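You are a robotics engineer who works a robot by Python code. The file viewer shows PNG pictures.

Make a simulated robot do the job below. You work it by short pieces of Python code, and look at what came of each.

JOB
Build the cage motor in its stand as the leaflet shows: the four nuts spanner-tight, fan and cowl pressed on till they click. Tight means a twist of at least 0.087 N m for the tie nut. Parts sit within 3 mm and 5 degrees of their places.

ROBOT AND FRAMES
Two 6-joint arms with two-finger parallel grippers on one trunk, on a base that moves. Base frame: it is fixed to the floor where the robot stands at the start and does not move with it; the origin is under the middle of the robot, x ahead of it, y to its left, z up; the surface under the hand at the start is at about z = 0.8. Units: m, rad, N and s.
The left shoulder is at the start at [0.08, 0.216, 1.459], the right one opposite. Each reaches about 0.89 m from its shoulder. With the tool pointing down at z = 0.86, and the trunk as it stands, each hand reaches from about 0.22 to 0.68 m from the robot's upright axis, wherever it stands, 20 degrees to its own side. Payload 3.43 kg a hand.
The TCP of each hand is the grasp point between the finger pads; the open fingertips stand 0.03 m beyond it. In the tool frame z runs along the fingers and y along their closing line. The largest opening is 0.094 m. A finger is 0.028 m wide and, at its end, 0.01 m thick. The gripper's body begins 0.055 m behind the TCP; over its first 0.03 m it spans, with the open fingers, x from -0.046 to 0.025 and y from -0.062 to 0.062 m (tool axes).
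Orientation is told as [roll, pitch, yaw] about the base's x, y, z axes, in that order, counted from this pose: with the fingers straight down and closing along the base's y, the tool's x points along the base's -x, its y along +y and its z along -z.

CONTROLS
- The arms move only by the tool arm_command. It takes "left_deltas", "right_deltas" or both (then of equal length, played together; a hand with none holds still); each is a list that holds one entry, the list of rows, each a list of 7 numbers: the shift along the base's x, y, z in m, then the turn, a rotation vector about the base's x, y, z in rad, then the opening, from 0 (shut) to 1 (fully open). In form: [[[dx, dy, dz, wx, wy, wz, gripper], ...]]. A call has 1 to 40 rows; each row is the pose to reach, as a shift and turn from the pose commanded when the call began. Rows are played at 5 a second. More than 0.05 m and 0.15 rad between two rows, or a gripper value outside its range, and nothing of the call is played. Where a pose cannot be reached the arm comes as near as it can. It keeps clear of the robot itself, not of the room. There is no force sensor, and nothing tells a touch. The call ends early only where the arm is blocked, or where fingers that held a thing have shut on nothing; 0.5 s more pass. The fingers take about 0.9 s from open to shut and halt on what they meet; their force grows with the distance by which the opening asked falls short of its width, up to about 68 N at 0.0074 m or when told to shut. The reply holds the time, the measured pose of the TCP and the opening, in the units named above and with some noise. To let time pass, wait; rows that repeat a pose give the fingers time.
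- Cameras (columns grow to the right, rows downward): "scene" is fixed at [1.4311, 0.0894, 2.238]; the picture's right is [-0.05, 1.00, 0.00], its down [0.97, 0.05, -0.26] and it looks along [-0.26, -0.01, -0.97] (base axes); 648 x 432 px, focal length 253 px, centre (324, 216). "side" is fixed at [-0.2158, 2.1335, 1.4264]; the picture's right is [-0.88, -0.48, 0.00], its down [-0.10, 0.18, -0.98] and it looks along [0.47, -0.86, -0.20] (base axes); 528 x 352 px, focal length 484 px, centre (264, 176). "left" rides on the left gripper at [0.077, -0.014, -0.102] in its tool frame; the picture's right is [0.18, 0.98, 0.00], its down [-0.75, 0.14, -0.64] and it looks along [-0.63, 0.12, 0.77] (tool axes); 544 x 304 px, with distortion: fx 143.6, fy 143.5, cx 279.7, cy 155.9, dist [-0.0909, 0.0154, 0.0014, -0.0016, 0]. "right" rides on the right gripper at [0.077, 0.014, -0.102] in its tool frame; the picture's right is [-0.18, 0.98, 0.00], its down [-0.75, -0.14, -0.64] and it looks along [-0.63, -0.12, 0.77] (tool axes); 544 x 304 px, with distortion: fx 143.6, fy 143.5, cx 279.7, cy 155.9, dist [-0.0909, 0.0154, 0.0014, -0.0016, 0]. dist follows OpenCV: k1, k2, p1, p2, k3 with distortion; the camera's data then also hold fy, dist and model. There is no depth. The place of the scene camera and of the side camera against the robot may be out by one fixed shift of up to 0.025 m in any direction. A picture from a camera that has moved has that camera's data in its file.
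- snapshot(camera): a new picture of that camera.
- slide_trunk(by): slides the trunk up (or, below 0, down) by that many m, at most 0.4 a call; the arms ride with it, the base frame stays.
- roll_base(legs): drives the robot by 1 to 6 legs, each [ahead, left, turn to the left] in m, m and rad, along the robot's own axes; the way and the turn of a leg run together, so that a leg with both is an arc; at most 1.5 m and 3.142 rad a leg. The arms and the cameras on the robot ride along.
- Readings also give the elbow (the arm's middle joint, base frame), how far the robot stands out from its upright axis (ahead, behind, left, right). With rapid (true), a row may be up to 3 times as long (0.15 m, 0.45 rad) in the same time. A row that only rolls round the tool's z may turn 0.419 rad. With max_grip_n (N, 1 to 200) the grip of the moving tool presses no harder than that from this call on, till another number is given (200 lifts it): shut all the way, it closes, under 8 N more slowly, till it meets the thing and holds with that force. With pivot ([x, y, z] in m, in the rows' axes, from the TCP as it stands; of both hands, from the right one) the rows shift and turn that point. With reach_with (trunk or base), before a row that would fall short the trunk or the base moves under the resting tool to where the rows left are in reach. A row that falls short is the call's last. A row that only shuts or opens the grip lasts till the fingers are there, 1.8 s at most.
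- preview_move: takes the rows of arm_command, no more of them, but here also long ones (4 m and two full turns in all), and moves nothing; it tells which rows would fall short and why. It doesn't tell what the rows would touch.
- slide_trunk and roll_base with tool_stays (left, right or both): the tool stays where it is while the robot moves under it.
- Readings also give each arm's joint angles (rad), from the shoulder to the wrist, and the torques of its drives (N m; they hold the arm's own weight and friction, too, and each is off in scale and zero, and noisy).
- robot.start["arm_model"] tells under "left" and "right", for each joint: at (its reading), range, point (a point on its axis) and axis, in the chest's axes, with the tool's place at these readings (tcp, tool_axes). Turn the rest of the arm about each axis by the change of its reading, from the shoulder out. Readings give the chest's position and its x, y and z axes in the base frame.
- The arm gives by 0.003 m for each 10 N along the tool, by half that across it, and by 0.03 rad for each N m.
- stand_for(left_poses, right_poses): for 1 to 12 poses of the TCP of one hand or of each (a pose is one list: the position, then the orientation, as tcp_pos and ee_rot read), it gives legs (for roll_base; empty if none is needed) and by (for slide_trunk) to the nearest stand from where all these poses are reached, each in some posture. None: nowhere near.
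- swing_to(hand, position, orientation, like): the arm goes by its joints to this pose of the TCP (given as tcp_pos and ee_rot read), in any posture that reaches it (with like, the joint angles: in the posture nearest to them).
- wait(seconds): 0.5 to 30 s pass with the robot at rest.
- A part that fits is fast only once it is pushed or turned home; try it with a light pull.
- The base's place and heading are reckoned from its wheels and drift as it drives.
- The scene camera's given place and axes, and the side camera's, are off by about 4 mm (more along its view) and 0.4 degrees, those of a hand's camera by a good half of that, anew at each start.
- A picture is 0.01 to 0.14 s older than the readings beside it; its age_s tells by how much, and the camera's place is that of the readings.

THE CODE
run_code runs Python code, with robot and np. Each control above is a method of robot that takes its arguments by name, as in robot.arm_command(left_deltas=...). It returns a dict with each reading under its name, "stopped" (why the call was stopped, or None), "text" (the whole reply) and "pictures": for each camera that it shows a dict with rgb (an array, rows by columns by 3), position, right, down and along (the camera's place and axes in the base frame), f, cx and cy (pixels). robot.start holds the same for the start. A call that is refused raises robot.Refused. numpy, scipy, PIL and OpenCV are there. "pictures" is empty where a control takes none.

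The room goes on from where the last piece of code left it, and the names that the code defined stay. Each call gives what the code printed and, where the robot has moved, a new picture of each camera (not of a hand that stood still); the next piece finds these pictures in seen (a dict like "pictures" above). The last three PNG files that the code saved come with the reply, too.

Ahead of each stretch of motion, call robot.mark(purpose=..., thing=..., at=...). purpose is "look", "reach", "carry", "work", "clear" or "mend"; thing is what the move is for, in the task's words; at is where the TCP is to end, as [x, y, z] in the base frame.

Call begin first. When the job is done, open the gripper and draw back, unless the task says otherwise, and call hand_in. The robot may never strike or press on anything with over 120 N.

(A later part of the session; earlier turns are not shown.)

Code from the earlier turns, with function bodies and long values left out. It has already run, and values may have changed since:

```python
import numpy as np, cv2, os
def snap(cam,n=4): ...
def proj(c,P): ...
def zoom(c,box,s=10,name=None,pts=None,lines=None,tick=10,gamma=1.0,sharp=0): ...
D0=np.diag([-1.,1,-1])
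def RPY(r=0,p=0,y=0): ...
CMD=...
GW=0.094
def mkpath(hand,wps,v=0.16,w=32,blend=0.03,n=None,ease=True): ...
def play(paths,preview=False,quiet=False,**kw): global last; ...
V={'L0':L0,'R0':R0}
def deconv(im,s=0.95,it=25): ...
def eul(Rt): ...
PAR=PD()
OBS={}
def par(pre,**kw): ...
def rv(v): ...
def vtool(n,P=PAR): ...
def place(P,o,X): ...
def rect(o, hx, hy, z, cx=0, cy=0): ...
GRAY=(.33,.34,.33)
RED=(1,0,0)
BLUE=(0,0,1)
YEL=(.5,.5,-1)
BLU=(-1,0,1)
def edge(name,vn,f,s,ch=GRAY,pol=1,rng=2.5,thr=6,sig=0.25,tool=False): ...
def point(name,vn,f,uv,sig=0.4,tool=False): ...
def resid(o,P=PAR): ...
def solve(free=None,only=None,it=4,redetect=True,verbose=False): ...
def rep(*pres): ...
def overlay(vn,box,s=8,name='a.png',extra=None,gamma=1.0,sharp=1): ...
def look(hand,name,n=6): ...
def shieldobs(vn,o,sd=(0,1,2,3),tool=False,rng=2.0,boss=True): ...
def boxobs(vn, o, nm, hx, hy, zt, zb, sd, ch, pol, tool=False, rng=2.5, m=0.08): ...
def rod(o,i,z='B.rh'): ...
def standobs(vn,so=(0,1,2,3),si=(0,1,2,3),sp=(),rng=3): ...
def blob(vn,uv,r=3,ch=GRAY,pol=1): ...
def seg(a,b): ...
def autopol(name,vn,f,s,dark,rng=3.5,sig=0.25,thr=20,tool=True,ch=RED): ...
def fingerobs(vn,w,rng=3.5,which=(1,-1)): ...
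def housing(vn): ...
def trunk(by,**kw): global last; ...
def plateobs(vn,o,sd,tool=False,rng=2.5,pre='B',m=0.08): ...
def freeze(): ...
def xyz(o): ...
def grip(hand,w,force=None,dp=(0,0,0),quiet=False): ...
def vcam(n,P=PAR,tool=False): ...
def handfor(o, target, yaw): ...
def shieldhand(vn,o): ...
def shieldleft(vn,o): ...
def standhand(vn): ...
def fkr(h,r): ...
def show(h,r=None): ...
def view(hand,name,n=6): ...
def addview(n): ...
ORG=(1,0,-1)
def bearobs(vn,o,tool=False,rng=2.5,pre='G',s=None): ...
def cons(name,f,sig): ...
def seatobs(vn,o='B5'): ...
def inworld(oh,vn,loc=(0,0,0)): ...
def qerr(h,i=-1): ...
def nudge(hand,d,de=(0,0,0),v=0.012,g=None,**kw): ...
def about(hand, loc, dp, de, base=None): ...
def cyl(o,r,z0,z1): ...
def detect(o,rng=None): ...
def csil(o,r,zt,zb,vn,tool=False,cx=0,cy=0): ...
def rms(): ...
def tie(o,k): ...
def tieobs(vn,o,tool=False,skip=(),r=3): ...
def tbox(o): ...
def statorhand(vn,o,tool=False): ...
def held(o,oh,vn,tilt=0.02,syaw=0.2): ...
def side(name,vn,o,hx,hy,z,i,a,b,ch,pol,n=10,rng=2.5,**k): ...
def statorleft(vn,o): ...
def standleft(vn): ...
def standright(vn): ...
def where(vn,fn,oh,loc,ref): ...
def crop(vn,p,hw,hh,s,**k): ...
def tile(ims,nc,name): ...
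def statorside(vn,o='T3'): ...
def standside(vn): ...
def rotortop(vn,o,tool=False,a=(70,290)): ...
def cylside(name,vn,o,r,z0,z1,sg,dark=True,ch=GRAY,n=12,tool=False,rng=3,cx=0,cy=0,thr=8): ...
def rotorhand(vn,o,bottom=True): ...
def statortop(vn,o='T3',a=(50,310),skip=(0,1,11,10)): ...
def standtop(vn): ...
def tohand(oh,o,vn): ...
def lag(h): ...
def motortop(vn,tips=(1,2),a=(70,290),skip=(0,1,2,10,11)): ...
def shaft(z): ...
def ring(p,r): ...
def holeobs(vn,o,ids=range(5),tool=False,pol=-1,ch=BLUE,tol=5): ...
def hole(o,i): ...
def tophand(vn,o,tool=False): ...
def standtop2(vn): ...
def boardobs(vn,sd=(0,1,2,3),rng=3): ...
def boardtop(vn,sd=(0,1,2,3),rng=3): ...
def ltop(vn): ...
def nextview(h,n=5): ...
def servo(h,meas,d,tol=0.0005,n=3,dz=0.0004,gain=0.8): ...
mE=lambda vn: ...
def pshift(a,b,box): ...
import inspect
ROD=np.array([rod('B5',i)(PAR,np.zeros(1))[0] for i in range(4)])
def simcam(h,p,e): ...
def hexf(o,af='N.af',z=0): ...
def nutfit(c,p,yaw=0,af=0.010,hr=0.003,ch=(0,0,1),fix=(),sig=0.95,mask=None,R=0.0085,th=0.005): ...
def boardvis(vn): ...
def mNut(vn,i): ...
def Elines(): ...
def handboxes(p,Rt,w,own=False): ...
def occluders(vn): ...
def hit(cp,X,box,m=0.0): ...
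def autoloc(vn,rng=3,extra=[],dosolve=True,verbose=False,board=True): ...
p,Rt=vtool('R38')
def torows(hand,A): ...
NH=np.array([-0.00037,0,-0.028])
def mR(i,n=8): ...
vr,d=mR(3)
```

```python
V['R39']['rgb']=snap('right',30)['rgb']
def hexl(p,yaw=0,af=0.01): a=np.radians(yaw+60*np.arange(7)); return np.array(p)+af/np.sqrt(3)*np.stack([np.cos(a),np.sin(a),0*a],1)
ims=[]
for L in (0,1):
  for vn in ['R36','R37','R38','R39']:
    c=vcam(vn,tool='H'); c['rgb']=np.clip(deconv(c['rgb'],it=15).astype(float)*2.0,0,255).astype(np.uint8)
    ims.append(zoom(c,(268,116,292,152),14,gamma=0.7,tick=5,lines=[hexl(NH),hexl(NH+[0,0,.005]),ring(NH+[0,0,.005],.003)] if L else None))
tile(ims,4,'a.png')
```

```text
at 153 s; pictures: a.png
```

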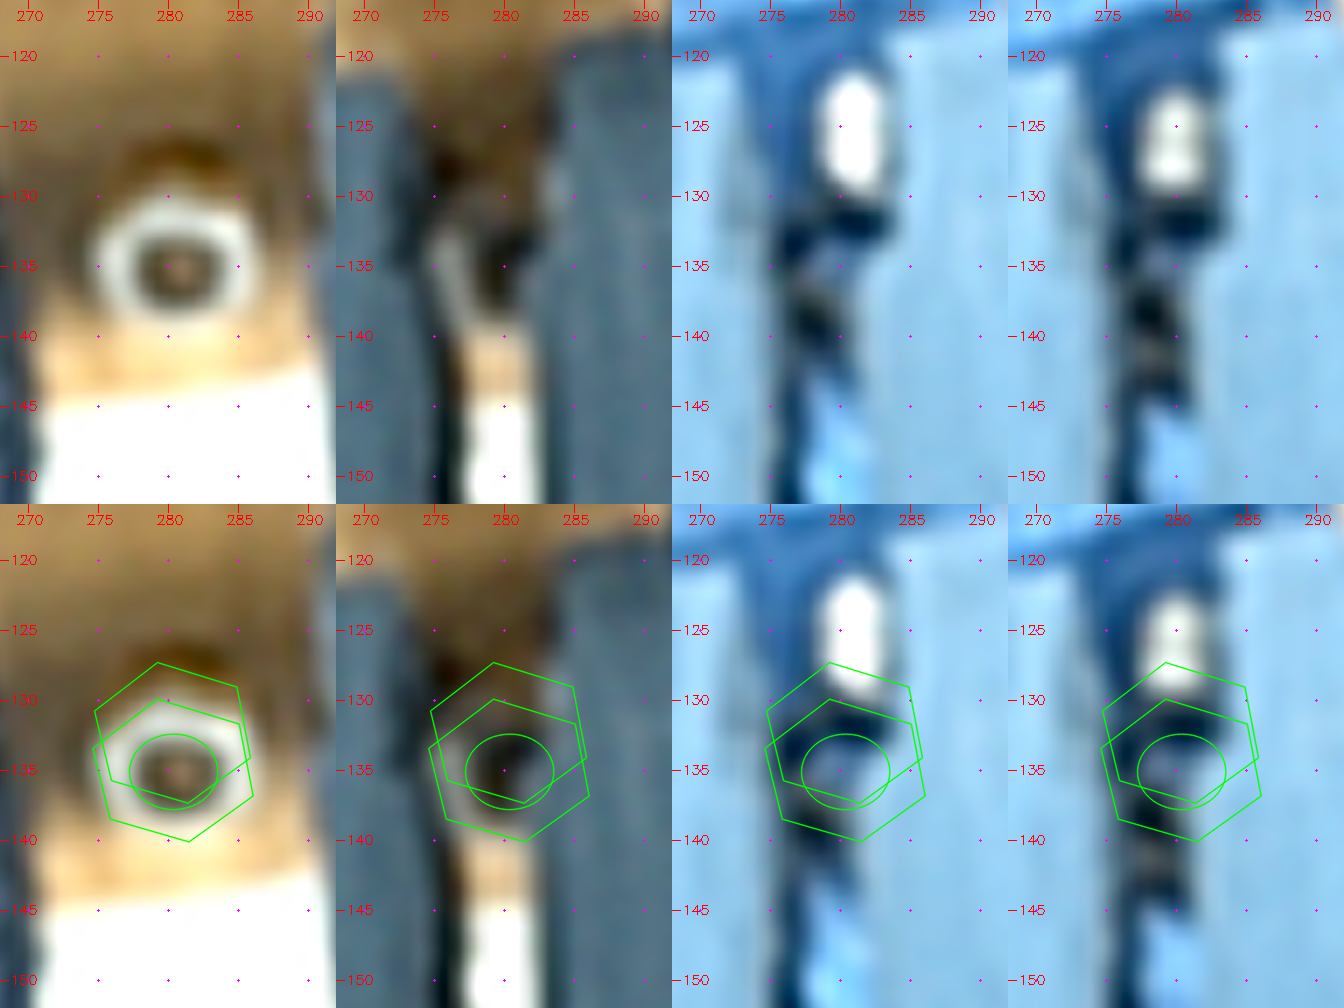

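```python
for vn in ['R37','R38','R39']:
    im=deconv(V[vn]['rgb'],it=10); print(vn,'u=274..284 (R/B)')
    for v in range(121,147): print(v,' '.join('%3d/%3d'%(im[v,u,0],im[v,u,2]) for u in range(274,285)))
ims=[]
for vn in ['R38','R39']:
    c=vcam(vn); c['rgb']=deconv(c['rgb'],it=25)
    for L in (0,1): ims.append(zoom(c,(268,108,292,156),14,gamma=0.55,tick=5,lines=Elines() if L else None))
tile(ims,4,'a.png')
```

```text
R37 u=274..284 (R/B)
121  46/ 18  40/ 14  38/ 13  37/ 14  36/ 12  34/ 11  30/  9  29/  9  28/ 12  26/ 16  23/ 24
122  38/ 18  35/ 11  32/ 10  31/ 12  29/ 10  29/ 10  28/  9  26/  8  24/ 10  21/ 14  21/ 26
123  32/ 16  29/ 11  29/ 10  28/ 11  27/  9  27/ 10  26/  9  25/  9  21/  9  18/ 13  20/ 25
124  24/ 15  26/ 10  26/  9  25/  8  26/  8  26/  9  25/  9  23/  7  18/  7  14/ 11  16/ 24
125  18/ 13  20/  8  20/  7  25/  8  26/ 10  23/  8  22/  6  21/  6  18/  6  14/ 10  15/ 24
126  14/ 13  14/  7  17/  5  22/  7  24/  9  23/  7  22/  6  23/  6  21/  7  18/ 14  19/ 28
127  14/ 14  10/  5  10/  2  16/  3  20/  5  21/  5  24/  5  25/  8  26/ 12  25/ 23  26/ 37
128  10/ 15   6/  3   6/  0  11/  2  16/  4  21/  5  25/  6  25/  8  28/ 16  34/ 32  34/ 48
129   9/ 14   5/  5   6/  1  13/  5  20/  9  23/ 10  25/  8  24/  8  28/ 17  39/ 40  41/ 57
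130   7/ 11   6/  6  11/  7  20/ 12  24/ 17  28/ 16  28/ 13  25/ 10  27/ 17  39/ 40  43/ 56
131   6/  8   9/  9  16/ 13  22/ 16  23/ 18  25/ 17  25/ 15  21/ 11  23/ 15  33/ 34  37/ 49
132   6/  9  15/ 14  24/ 20  23/ 18  19/ 16  18/ 16  17/ 12  14/  8  16/ 13  25/ 28  32/ 44
133   9/ 13  25/ 25  38/ 36  30/ 28  18/ 17  11/ 10   8/  6   6/  6  10/ 13  23/ 30  33/ 47
134  12/ 18  34/ 36  49/ 48  38/ 37  18/ 17   7/  6   4/  3   5/  8  12/ 20  22/ 37  30/ 48
135  14/ 21  33/ 37  49/ 50  40/ 39  19/ 16   7/  5   6/  5  13/ 16  22/ 34  27/ 44  27/ 48
136  15/ 22  26/ 31  45/ 47  45/ 43  24/ 19   9/  5   9/  6  19/ 23  30/ 42  28/ 47  25/ 46
137  13/ 24  21/ 27  40/ 42  48/ 45  29/ 24  14/  9  12/ 10  21/ 25  29/ 43  27/ 46  25/ 45
138  12/ 24  17/ 23  35/ 38  50/ 47  40/ 34  27/ 20  23/ 19  27/ 31  29/ 41  25/ 44  24/ 45
139  12/ 25  13/ 19  27/ 30  52/ 47  59/ 49  52/ 41  47/ 39  44/ 44  33/ 44  23/ 42  24/ 45
140  14/ 28   9/ 15  20/ 19  52/ 40  82/ 60  87/ 63  82/ 61  68/ 59  42/ 48  24/ 41  23/ 44
141  16/ 30   8/ 14  15/ 11  50/ 30  96/ 60 111/ 72 107/ 70  88/ 65  50/ 50  25/ 37  22/ 42
142  18/ 33   9/ 15  11/  7  44/ 22  95/ 54 115/ 67 113/ 66  95/ 63  55/ 46  26/ 34  20/ 38
143  19/ 35  10/ 17   8/  6  34/ 17  86/ 46 109/ 61 108/ 62  93/ 59  55/ 43  25/ 31  20/ 37
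144  21/ 39  12/ 20   8/  7  31/ 18  84/ 52 110/ 70 111/ 73  98/ 70  57/ 48  23/ 31  17/ 35
145  22/ 39  12/ 21   7/  8  33/ 26  94/ 74 124/102 131/107 116/100  64/ 62  23/ 34  16/ 35
146  22/ 38  10/ 20   4/  8  31/ 31  97/ 90 135/127 146/137 133/126  71/ 73  23/ 35  15/ 34
R38 u=274..284 (R/B)
121  17/ 78  18/ 83  19/ 85  15/ 79  13/ 71  18/ 70  34/ 82  46/ 89  35/ 76  31/ 74  48/ 99
122  17/ 76  16/ 78  16/ 80  11/ 71  14/ 64  35/ 78  80/112 108/130  81/106  49/ 82  49/ 94
123  19/ 75  16/ 75  14/ 74  11/ 65  21/ 66  62/ 95 131/145 170/173 128/139  75/102  58/ 99
124  21/ 73  16/ 73  14/ 71  12/ 61  26/ 64  74/ 96 139/147 170/174 133/144  80/105  59/100
125  22/ 71  16/ 69  12/ 67  10/ 57  25/ 58  68/ 86 124/131 151/157 121/131  73/ 97  54/ 94
126  25/ 70  15/ 65  11/ 64   8/ 53  22/ 54  68/ 86 130/139 164/169 130/139  75/ 95  52/ 87
127  29/ 73  17/ 66  10/ 61   8/ 50  21/ 52  69/ 88 145/155 189/195 143/153  73/ 94  46/ 81
128  37/ 80  24/ 70  12/ 59   8/ 47  16/ 45  49/ 68 115/126 164/170 124/135  62/ 83  42/ 77
129  42/ 84  27/ 72  15/ 60  11/ 48  12/ 38  24/ 44  57/ 71  93/103  86/ 98  56/ 77  48/ 84
130  41/ 80  28/ 68  16/ 55  14/ 47  13/ 37  13/ 29  19/ 34  36/ 50  46/ 62  44/ 67  50/ 89
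131  39/ 74  27/ 60  15/ 45  13/ 37  13/ 33   8/ 24   4/ 19   6/ 23  11/ 31  19/ 46  40/ 80
132  38/ 70  23/ 52   9/ 32   5/ 25   6/ 25   4/ 23   0/ 18   0/ 16   0/ 20   9/ 37  35/ 76
133  44/ 77  22/ 48   4/ 23   0/ 18   5/ 27  10/ 39   7/ 39   3/ 32   7/ 37  20/ 57  45/ 89
134  43/ 77  20/ 45   3/ 21   2/ 20  12/ 40  24/ 60  21/ 62  18/ 59  29/ 72  48/ 92  61/110
135  43/ 78  20/ 46   7/ 25  11/ 28  24/ 50  29/ 65  26/ 67  30/ 73  48/ 96  65/117  67/121
136  46/ 84  27/ 54  15/ 32  19/ 33  27/ 45  26/ 54  26/ 60  38/ 80  60/107  70/122  63/120
137  53/ 92  34/ 62  18/ 37  15/ 27  18/ 29  23/ 38  28/ 53  43/ 79  63/108  66/119  60/116
138  52/ 96  35/ 67  16/ 37   7/ 18   7/ 15  14/ 25  26/ 44  45/ 75  62/104  64/115  58/114
139  51/ 96  35/ 68  15/ 36   4/ 16   1/ 11   6/ 18  18/ 37  39/ 68  59/100  63/115  59/114
140  50/ 94  35/ 69  18/ 41   7/ 23   2/ 16   3/ 19  14/ 35  36/ 65  59/100  62/114  58/113
141  50/ 95  36/ 69  21/ 45  13/ 33   8/ 28   7/ 29  14/ 40  35/ 69  60/101  62/114  58/112
142  50/ 96  35/ 70  21/ 46  15/ 39  16/ 44  13/ 44  12/ 47  30/ 68  55/ 98  62/111  58/111
143  53/ 98  37/ 70  18/ 43  15/ 42  23/ 61  21/ 67  15/ 59  25/ 70  48/ 94  59/109  55/110
144  55/ 99  36/ 67  13/ 39  11/ 43  29/ 75  33/ 92  25/ 83  30/ 82  47/ 98  57/108  56/110
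145  53/ 98  35/ 67  10/ 38   8/ 42  27/ 79  42/109  38/106  39/101  50/105  56/108  55/110
146  53/ 96  37/ 69  12/ 40   8/ 41  24/ 80  45/118  49/126  47/116  50/109  53/108  54/109
R39 u=274..284 (R/B)
121  10/ 62  10/ 62  13/ 67  14/ 66  13/ 63  14/ 62  14/ 61  10/ 56  10/ 54  23/ 73  52/106
122  12/ 62  10/ 61  10/ 61   8/ 55  12/ 54  20/ 60  27/ 63  18/ 54  11/ 47  22/ 64  48/100
123  15/ 63   8/ 57   6/ 51   8/ 46  21/ 55  48/ 73  66/ 84  48/ 71  28/ 55  32/ 69  56/105
124  18/ 63   6/ 51   3/ 44  11/ 45  39/ 64  84/ 96 110/114  84/ 93  50/ 70  47/ 80  63/111
125  19/ 60   6/ 46   3/ 38  15/ 43  52/ 68  98/104 118/121  91/ 96  56/ 71  46/ 77  59/107
126  20/ 59   6/ 43   3/ 34  16/ 40  55/ 67  96/101 109/113  83/ 88  48/ 63  39/ 67  52/ 99
127  28/ 65   9/ 45   3/ 31  18/ 41  65/ 77 106/112 116/120  88/ 93  49/ 61  34/ 61  48/ 92
128  40/ 75  15/ 50   4/ 32  20/ 43  70/ 83 115/120 122/127  94/100  50/ 64  32/ 59  46/ 89
129  44/ 79  20/ 56   6/ 33  13/ 34  44/ 59  71/ 82  77/ 86  61/ 70  35/ 51  29/ 57  48/ 91
130  44/ 78  25/ 60   9/ 36   9/ 29  20/ 36  26/ 39  26/ 38  22/ 35  18/ 36  24/ 54  48/ 93
131  40/ 73  27/ 58  11/ 38   9/ 29  11/ 27   8/ 22   5/ 19   4/ 18   7/ 25  18/ 47  44/ 87
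132  38/ 70  24/ 52   9/ 32   6/ 25   7/ 23   3/ 18   0/ 14   0/ 14   2/ 22  14/ 45  41/ 83
133  42/ 76  20/ 48   4/ 24   3/ 20   9/ 28   8/ 30   3/ 27   3/ 28  10/ 39  25/ 62  48/ 94
134  44/ 78  18/ 44   3/ 20   4/ 22  17/ 42  23/ 52  16/ 49  18/ 53  32/ 71  49/ 95  61/113
135  43/ 79  20/ 46   6/ 24   8/ 26  22/ 46  28/ 57  27/ 59  34/ 71  52/ 97  65/116  67/123
136  48/ 87  28/ 56  14/ 33  12/ 27  14/ 31  19/ 41  27/ 54  42/ 79  61/107  68/122  63/121
137  52/ 94  35/ 66  20/ 38   9/ 21   5/ 16  11/ 24  26/ 46  45/ 78  63/108  66/119  59/117
138  53/ 98  36/ 70  17/ 38   4/ 15   0/  8   6/ 15  23/ 38  45/ 73  63/105  64/116  57/112
139  52/ 98  34/ 69  16/ 39   5/ 18   1/  8   5/ 11  16/ 29  39/ 67  60/103  63/116  57/112
140  50/ 96  34/ 68  20/ 42  14/ 27  10/ 18   7/ 16  12/ 28  32/ 60  56/ 99  63/114  58/113
141  49/ 96  34/ 68  22/ 45  21/ 35  21/ 29  15/ 23  17/ 30  32/ 60  55/ 98  63/113  59/112
142  51/ 98  37/ 72  23/ 47  17/ 33  17/ 26  15/ 23  17/ 30  33/ 59  58/ 97  62/113  57/111
143  53/100  39/ 72  20/ 43  11/ 26   8/ 20   5/ 18   9/ 25  29/ 54  57/ 95  62/112  55/110
144  55/100  37/ 69  14/ 38   7/ 27   9/ 29   5/ 27   6/ 29  23/ 53  54/ 93  61/112  55/110
145  54/ 99  35/ 68  14/ 37  10/ 36  23/ 57  20/ 60  13/ 52  25/ 65  50/ 94  61/110  57/111
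146  54/ 98  37/ 70  15/ 41  12/ 43  33/ 80  42/100  32/ 91  35/ 89  51/101  58/111  57/112
at 153 s; pictures: a.png
```

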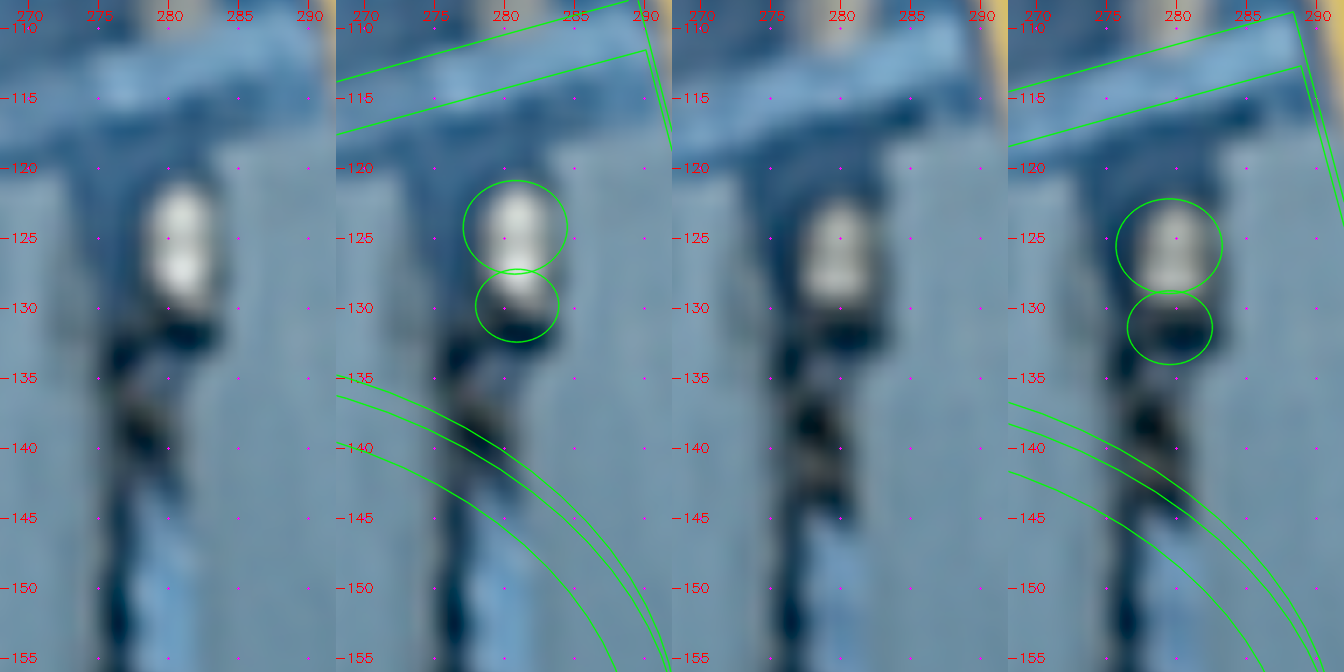

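```python
nudge('right',[0.0002,0.0003,-0.0038],v=0.01)
vr,d=mR(3)
crop(vr,ROD[3],30,25,16,name='a.png',sharp=0.5,gamma=0.6);
```

```text
t 153.7 right cmd [ 0.5116 -0.1262  0.9862] [  0.   0. 173.] | d [0.1 0.  1.3] dfk [-0.  -1.7  0.1] drot [-0.04  0.16 -0.02] open 0.0092 tau [-0.05, 11.9, -0.11, 7.16, 0.05, -0.15, 0.04]
R40 nut bottom - rod tip [ 0.66 -0.85 -2.12] tcp-cmd [ 0.57 -0.37  1.15] tool [  0.1   -0.15 172.94]
at 154 s; pictures: scene, right, side, a.png
```

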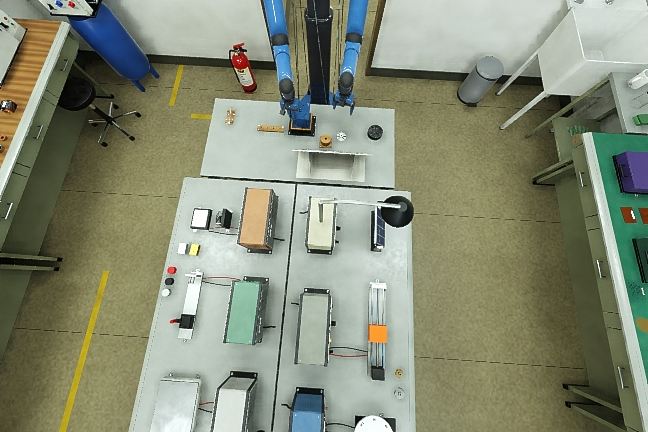

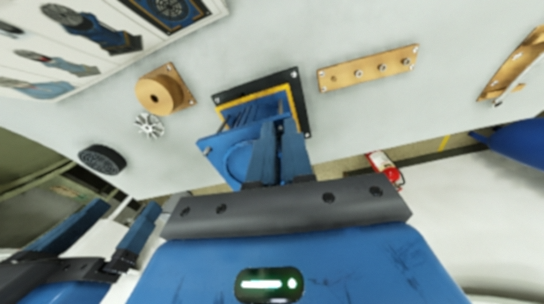

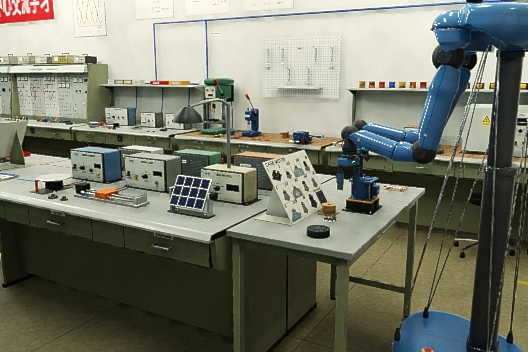

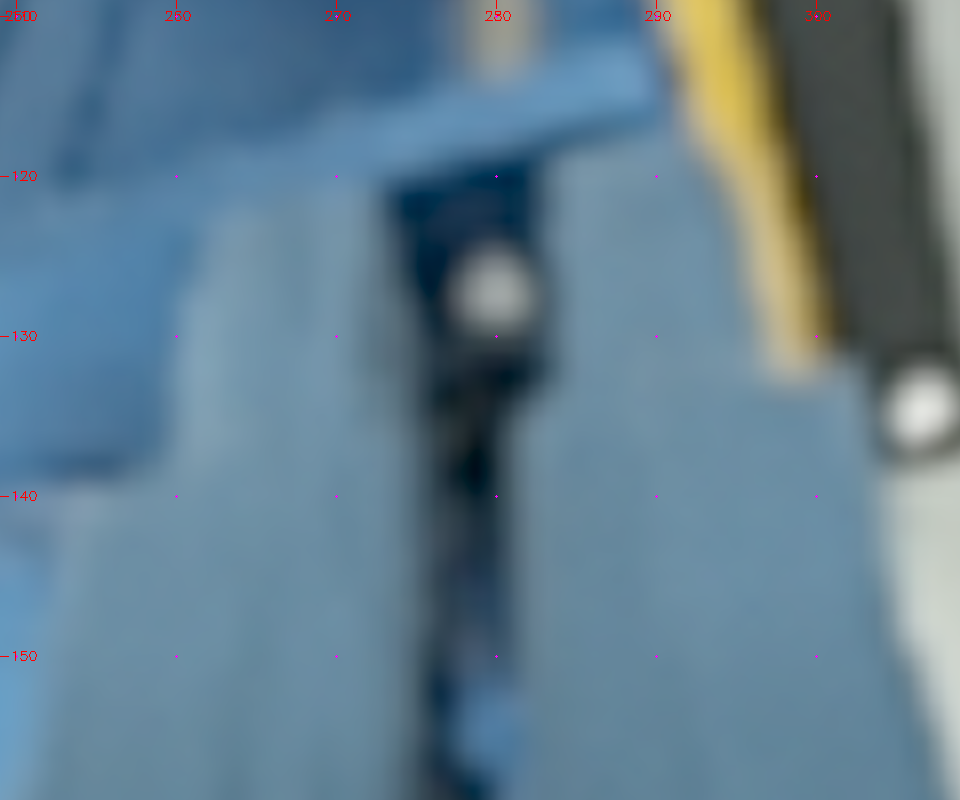

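```python
nudge('right',[0,0.0002,-0.0025],v=0.01)
vr,d=mR(3)
crop(vr,ROD[3],30,25,16,name='a.png',sharp=0.5,gamma=0.6);
```

```text
t 154.7 right cmd [ 0.5116 -0.126   0.9837] [  0.   0. 173.] | d [-1.3  0.5  0.6] dfk [-0.9 -2.   1.1] drot [-0.05  0.22 -0.02] open 0.0092 tau [-0.2, 12.3, -0.18, 6.97, 0.03, -0.11, 0.05]
R41 nut bottom - rod tip [-0.16 -0.92 -3.75] tcp-cmd [-0.24 -0.63  2.02] tool [  0.12  -0.16 172.94]
at 155 s; pictures: scene, side, a.png
```

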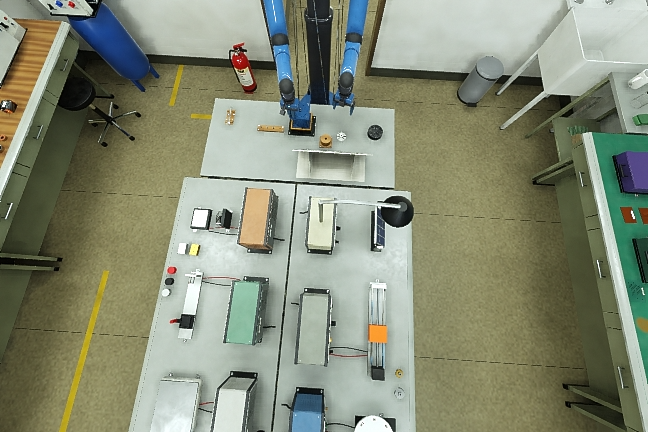

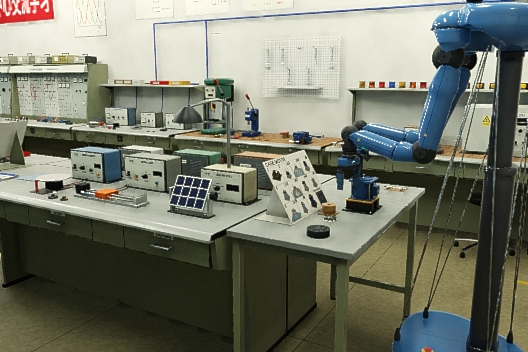

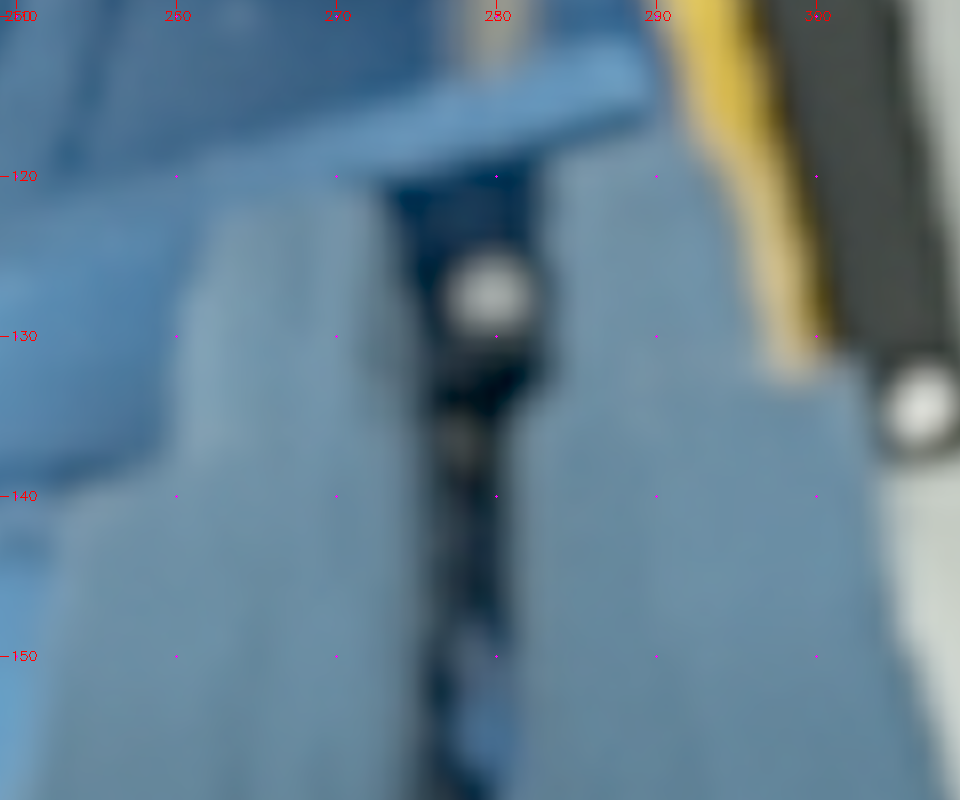

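```python
def avg(h='right',n=12):
    R=[robot.snapshot(camera=h) for i in range(n)]
    if h+'_joint torques' not in R[0]: return list(R[0].keys())
    return np.mean([r[h+'_joint torques'] for r in R],0).round(3),np.std([r[h+'_joint torques'] for r in R],0).round(3)
print(avg())
nudge('right',[0,0,-0.0015],v=0.01)
vr,d=mR(3); print(avg())
crop(vr,ROD[3],30,25,16,name='a.png',sharp=0.5,gamma=0.6);
```

```text
['stopped', 'text', 'taken', 'pictures']
t 155.1 right cmd [ 0.5116 -0.126   0.9822] [  0.   0. 173.] | d [-1.2  0.5  1.9] dfk [-1.   0.7  2.5] drot [ 0.07  0.16 -0.  ] open 0.0092 tau [0.27, 11.35, -0.18, 6.11, 0.1, -0.09, 0.03]
R42 nut bottom - rod tip [-0.01 -0.8  -3.93] tcp-cmd [-0.12 -0.53  3.34] tool [  0.07  -0.09 172.94]
['stopped', 'text', 'taken', 'pictures']
at 155 s; pictures: scene, side, a.png
```

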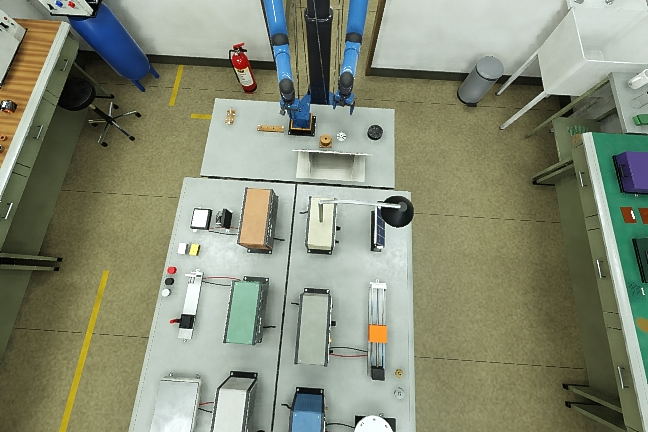

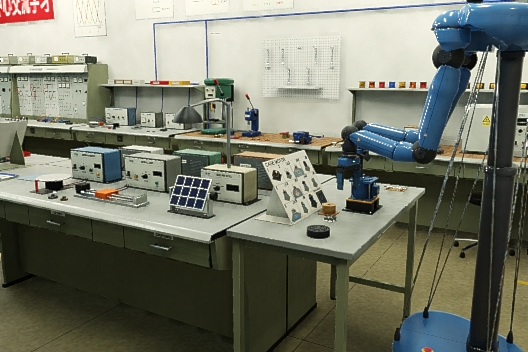

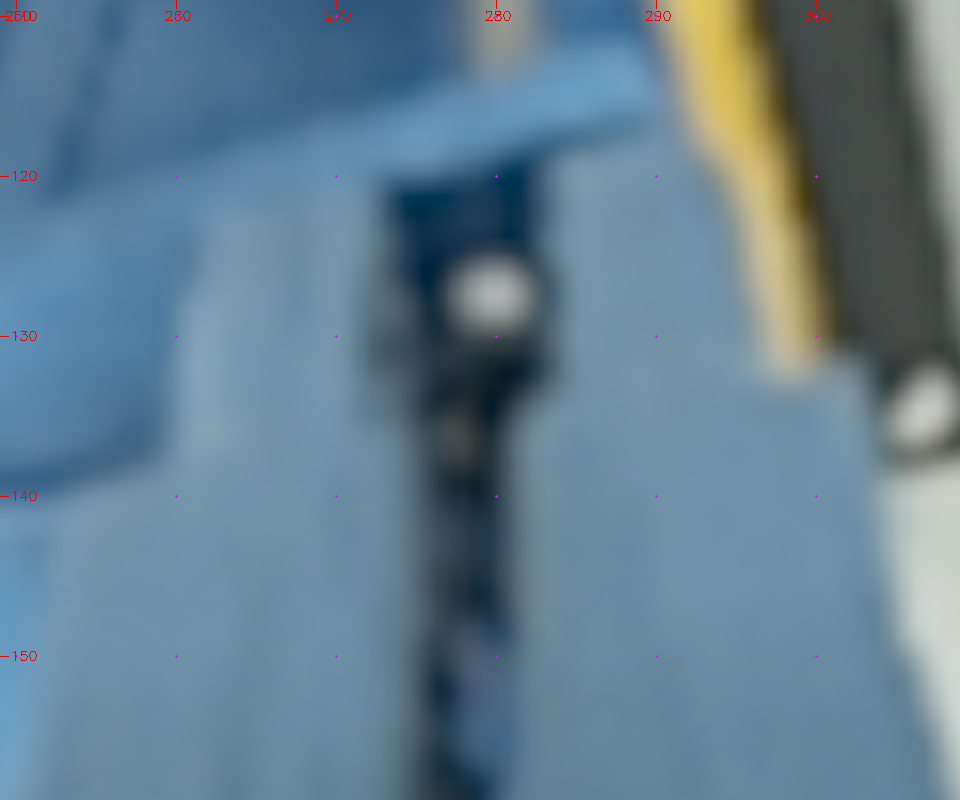

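```python
def spinrows(c,yaw,dz=0,step=22.5,g=None):
    d=yaw-c['e'][2]; n=max(1,int(np.ceil(abs(d)/step))+1); w=np.ones(n); 
    if n>2: w[0]=w[-1]=0.5
    s=np.cumsum(w)/w.sum()
    return np.array([np.r_[c['p']+[0,0,dz*t],c['e'][:2],c['e'][2]+d*t,c['g'] if g is None else g/GW] for t in s])
robot.mark(purpose='work',thing='nut',at=[0.5116,-0.126,0.984])
play({'right':spinrows(CMD['right'],128,dz=-0.0001,step=15)})
vr,d=mR(3)
crop(vr,ROD[3],30,25,16,name='a.png',sharp=0.5,gamma=0.6);
```

```text
t 156.4 right cmd [ 0.5116 -0.126   0.9821] [  0.   0. 128.] | d [ 0.2 -0.7 -0.9] dfk [-1.7 -0.6  0.9] drot [-0.15  0.15 -0.14] open 0.0092 tau [-0.1, 11.54, -0.19, 7.31, 0.07, -0.22, 0.02]
R43 nut bottom - rod tip [-0.17 -1.27 -6.63] tcp-cmd [-0.13 -0.66  0.74] tool [  0.27   0.11 127.8 ]
at 156 s; pictures: scene, right, side, a.png
```

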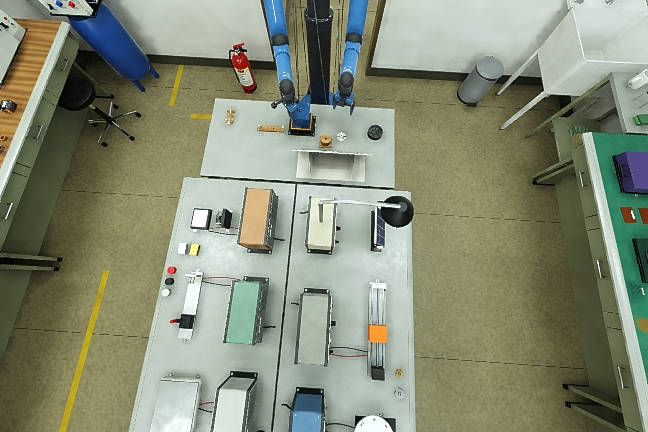

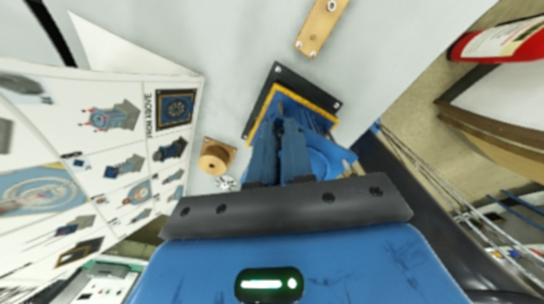

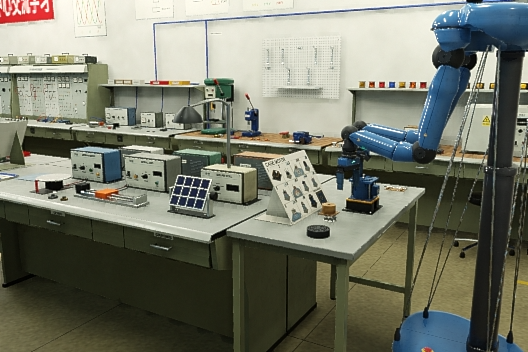

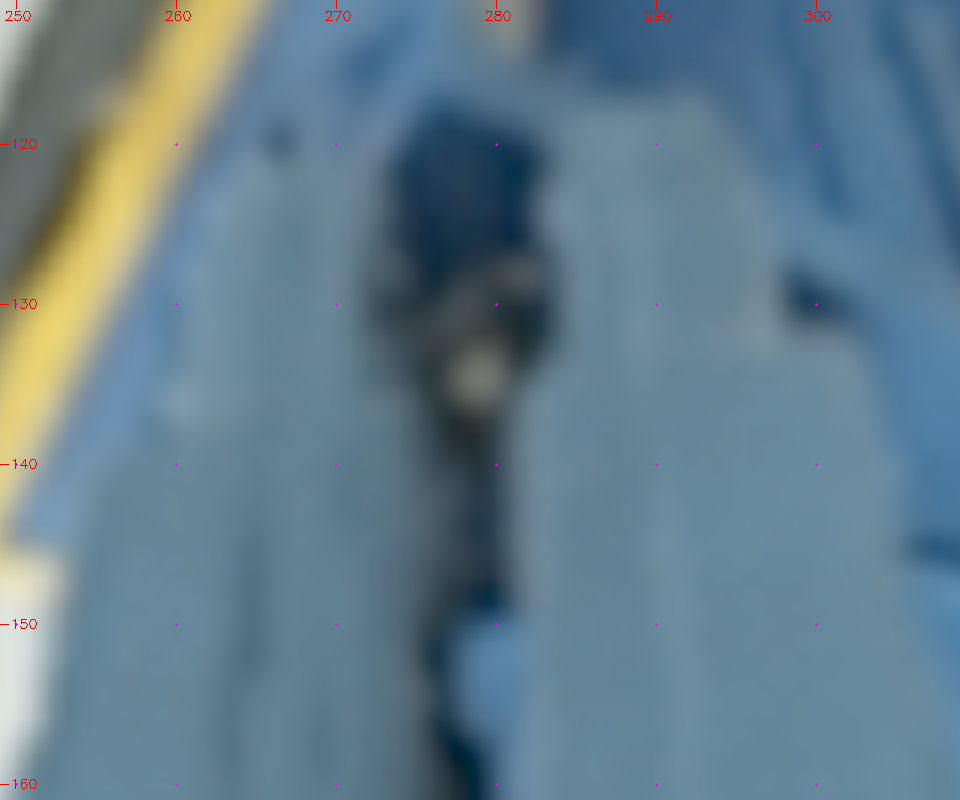

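```python
grip('right',0.020)
vr,d=mR(3,20)
c=vcam(vr); c['rgb']=deconv(c['rgb'],it=20); u=proj(c,ROD[3][None])[0].round()
z0=0.9497
ims=[zoom(c,(u[0]-16,u[1]-20,u[0]+16,u[1]+14),18,gamma=0.6,tick=5,lines=L) for L in (None,[ring(ROD[3],.003),ring([ROD[3][0],ROD[3][1],z0],.004),hexl([ROD[3][0],ROD[3][1],0.9599],128),hexl([ROD[3][0],ROD[3][1],0.9549],128)])]
tile(ims,2,'a.png')
```

```text
t 157.1 right cmd [ 0.5116 -0.126   0.9821] [  0.   0. 128.] | d [-2.  -0.4 -1.3] dfk [-2.8 -1.   0.6] drot [-0.14  0.13 -0.14] open 0.0205 tau [-0.17, 12.14, -0.12, 7.1, 0.0, -0.21, 0.05]
R44 nut bottom - rod tip [-1.33 -1.56 -6.57] tcp-cmd [-1.32 -0.96  0.8 ] tool [  0.2    0.13 127.84]
at 157 s; pictures: scene, right, side, a.png
```

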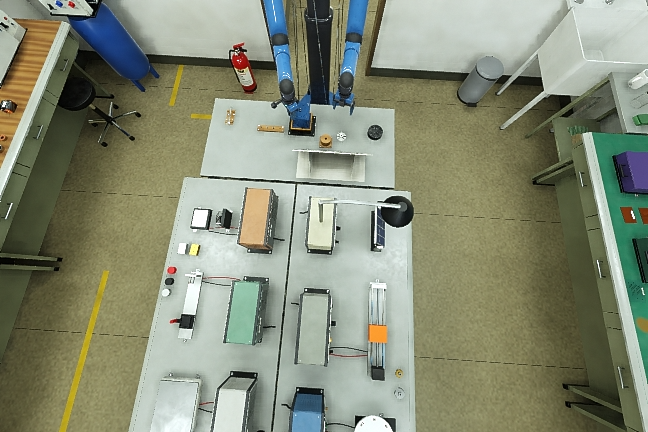

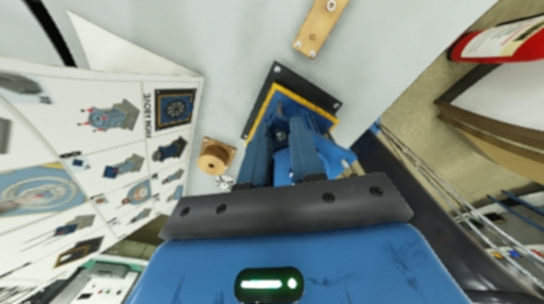

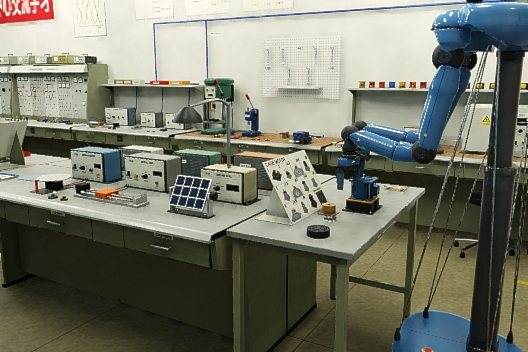

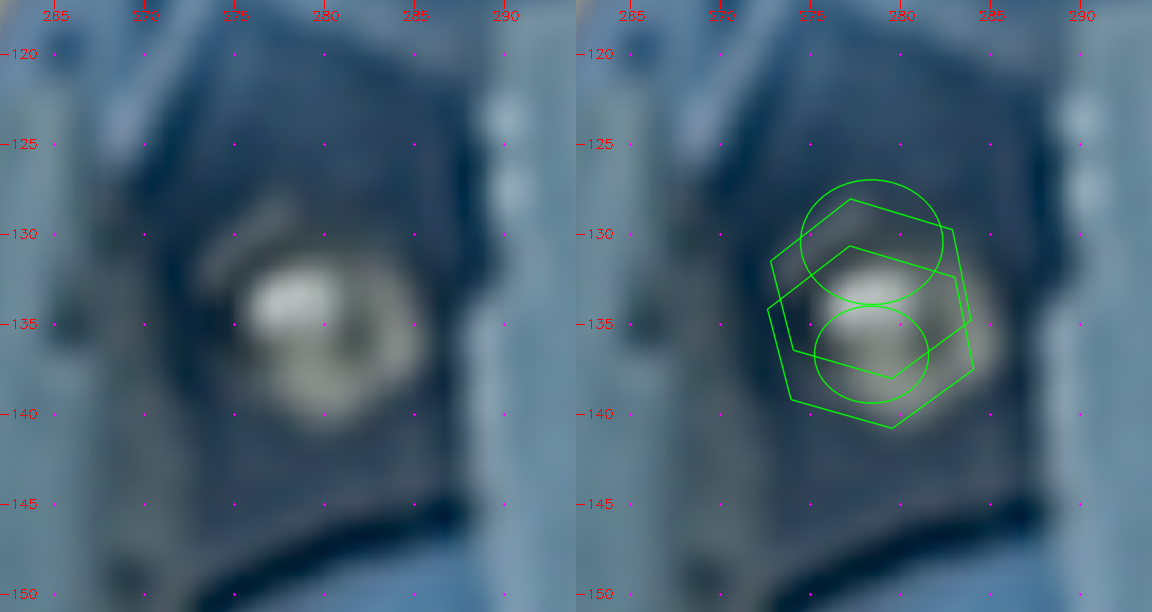

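```python
c=CMD['right']
A=mkpath('right',[((0.5118,-0.1261,0.9876),(0,0,131),None),((0.5120,-0.1262,0.9876),(0,0,181),0.018)],v=0.03,w=40,blend=0.002)
play({'right':A})
vr,d=mR(3,16)
def nutpic(vn,i,ztop,yaw,off=(0,0),s=18):
    c=vcam(vn); c['rgb']=deconv(c['rgb'],it=20); r=ROD[i]+[off[0],off[1],0]; u=proj(c,(r-[0,0,.005])[None])[0].round()
    return [zoom(c,(u[0]-16,u[1]-16,u[0]+16,u[1]+16),s,gamma=0.6,tick=5,lines=L) for L in (None,[ring(r,.003),ring([r[0],r[1],0.9497],.004),hexl([r[0],r[1],ztop],yaw),hexl([r[0],r[1],ztop-.005],yaw)])]
vl=nextview('left',16); autoloc(vl)
tile(nutpic(vr,3,0.9599,128,(-.0003,-.0008))+nutpic(vl,3,0.9599,128,(-.0003,-.0008)),2,'a.png')
```

```text
t 159.5 right cmd [ 0.512  -0.1262  0.9876] [  0.   0. 181.] | d [-0.6 -0.2 -0.9] dfk [-0.5 -0.2  2.3] drot [ 0.15 -0.2   0.14] open 0.0173 tau [-0.4, 11.77, -0.24, 7.22, -0.01, -0.11, 0.11]
R45 nut bottom - rod tip [ 1.18 -0.88 -0.65] tcp-cmd [ 0.56 -0.52  1.22] tool [  -0.02    0.12 -178.92]
at 160 s; pictures: scene, right, side, a.png
```

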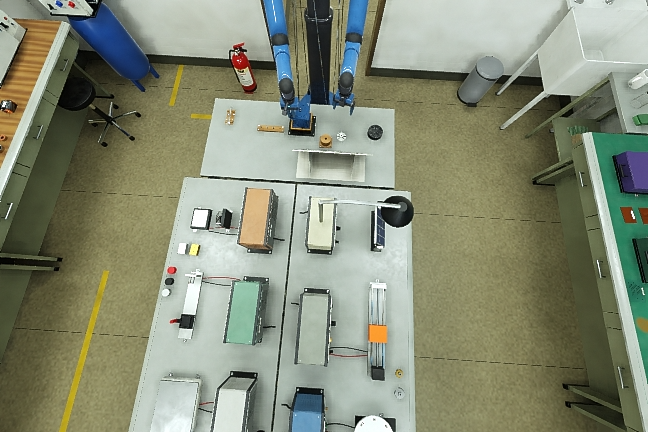

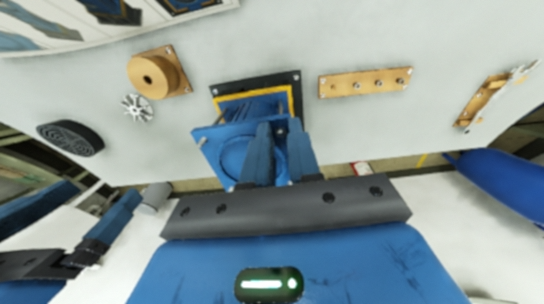

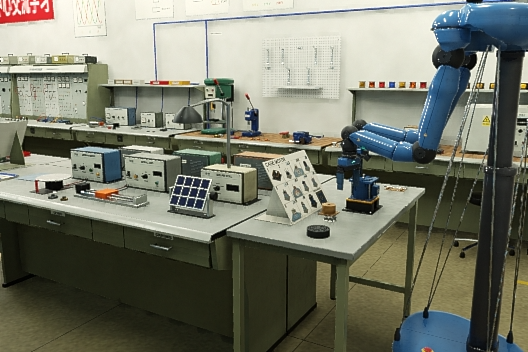

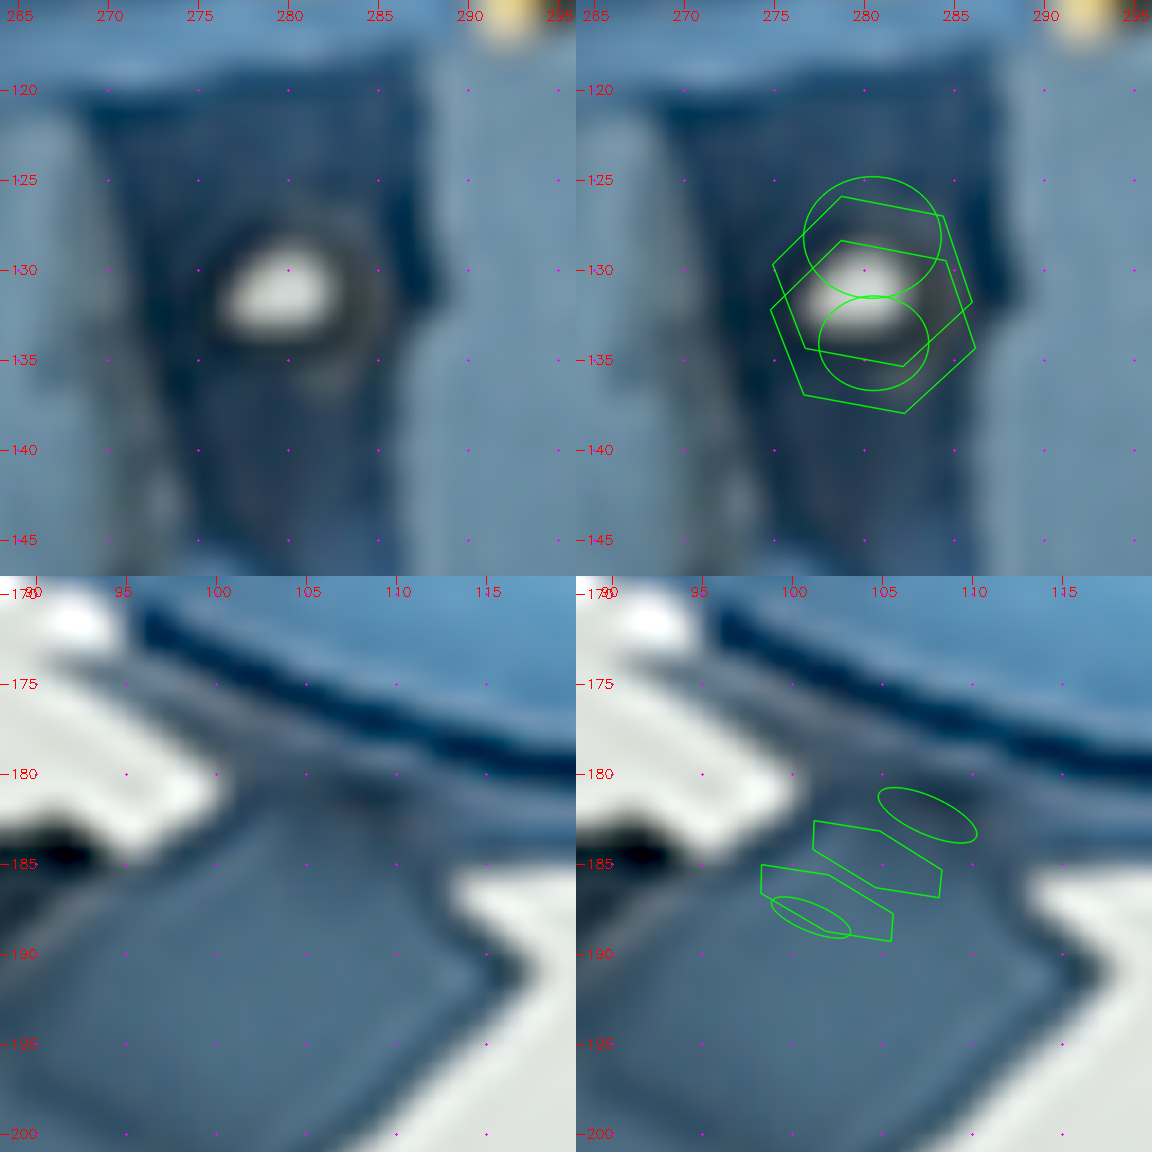

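```python
grip('right',0,force=15,dp=(-0.0002,0,-0.0012))
vr,d=mR(3)
try:
    play({'right':spinrows(CMD['right'],-149,dz=-0.0008)})
except robot.Refused as e:
    print('refused',e)
vr,d=mR(3); print(last['right_joint angles'])
tile(nutpic(vr,3,0.959,-149,(-.0003,-.0008)),2,'a.png')
```

```text
t 160.4 right cmd [ 0.5118 -0.1262  0.9864] [  0.   0. 181.] | d [ 0.9 -0.1  1.4] dfk [-0.6 -0.2  2.2] drot [ 0.13 -0.09  0.14] open 0.0092 tau [-0.31, 10.72, 0.04, 6.92, -0.02, -0.41, 0.1]
R46 nut bottom - rod tip [ 1.69 -0.77 -1.32] tcp-cmd [ 1.27 -0.42  1.75] tool [  -0.03    0.13 -178.91]
t 164.2 right cmd [ 0.5118 -0.1262  0.9856] [   0.    0. -149.] | d [-1.2  0.6  2. ] dfk [0.3 1.3 3.3] drot [ 0.11 -0.12 -0.4 ] open 0.0053 tau [0.7, 10.8, -0.31, 6.48, -0.35, -0.1, 0.13]
R47 nut bottom - rod tip [ 0.99  0.05 -0.56] tcp-cmd [0.61 0.23 3.31] tool [   0.08    0.13 -149.46]
[-0.202, 0.241, 0.0, 1.548, 0.002, -1.787, 2.81]
at 164 s; pictures: scene, right, side, a.png
```

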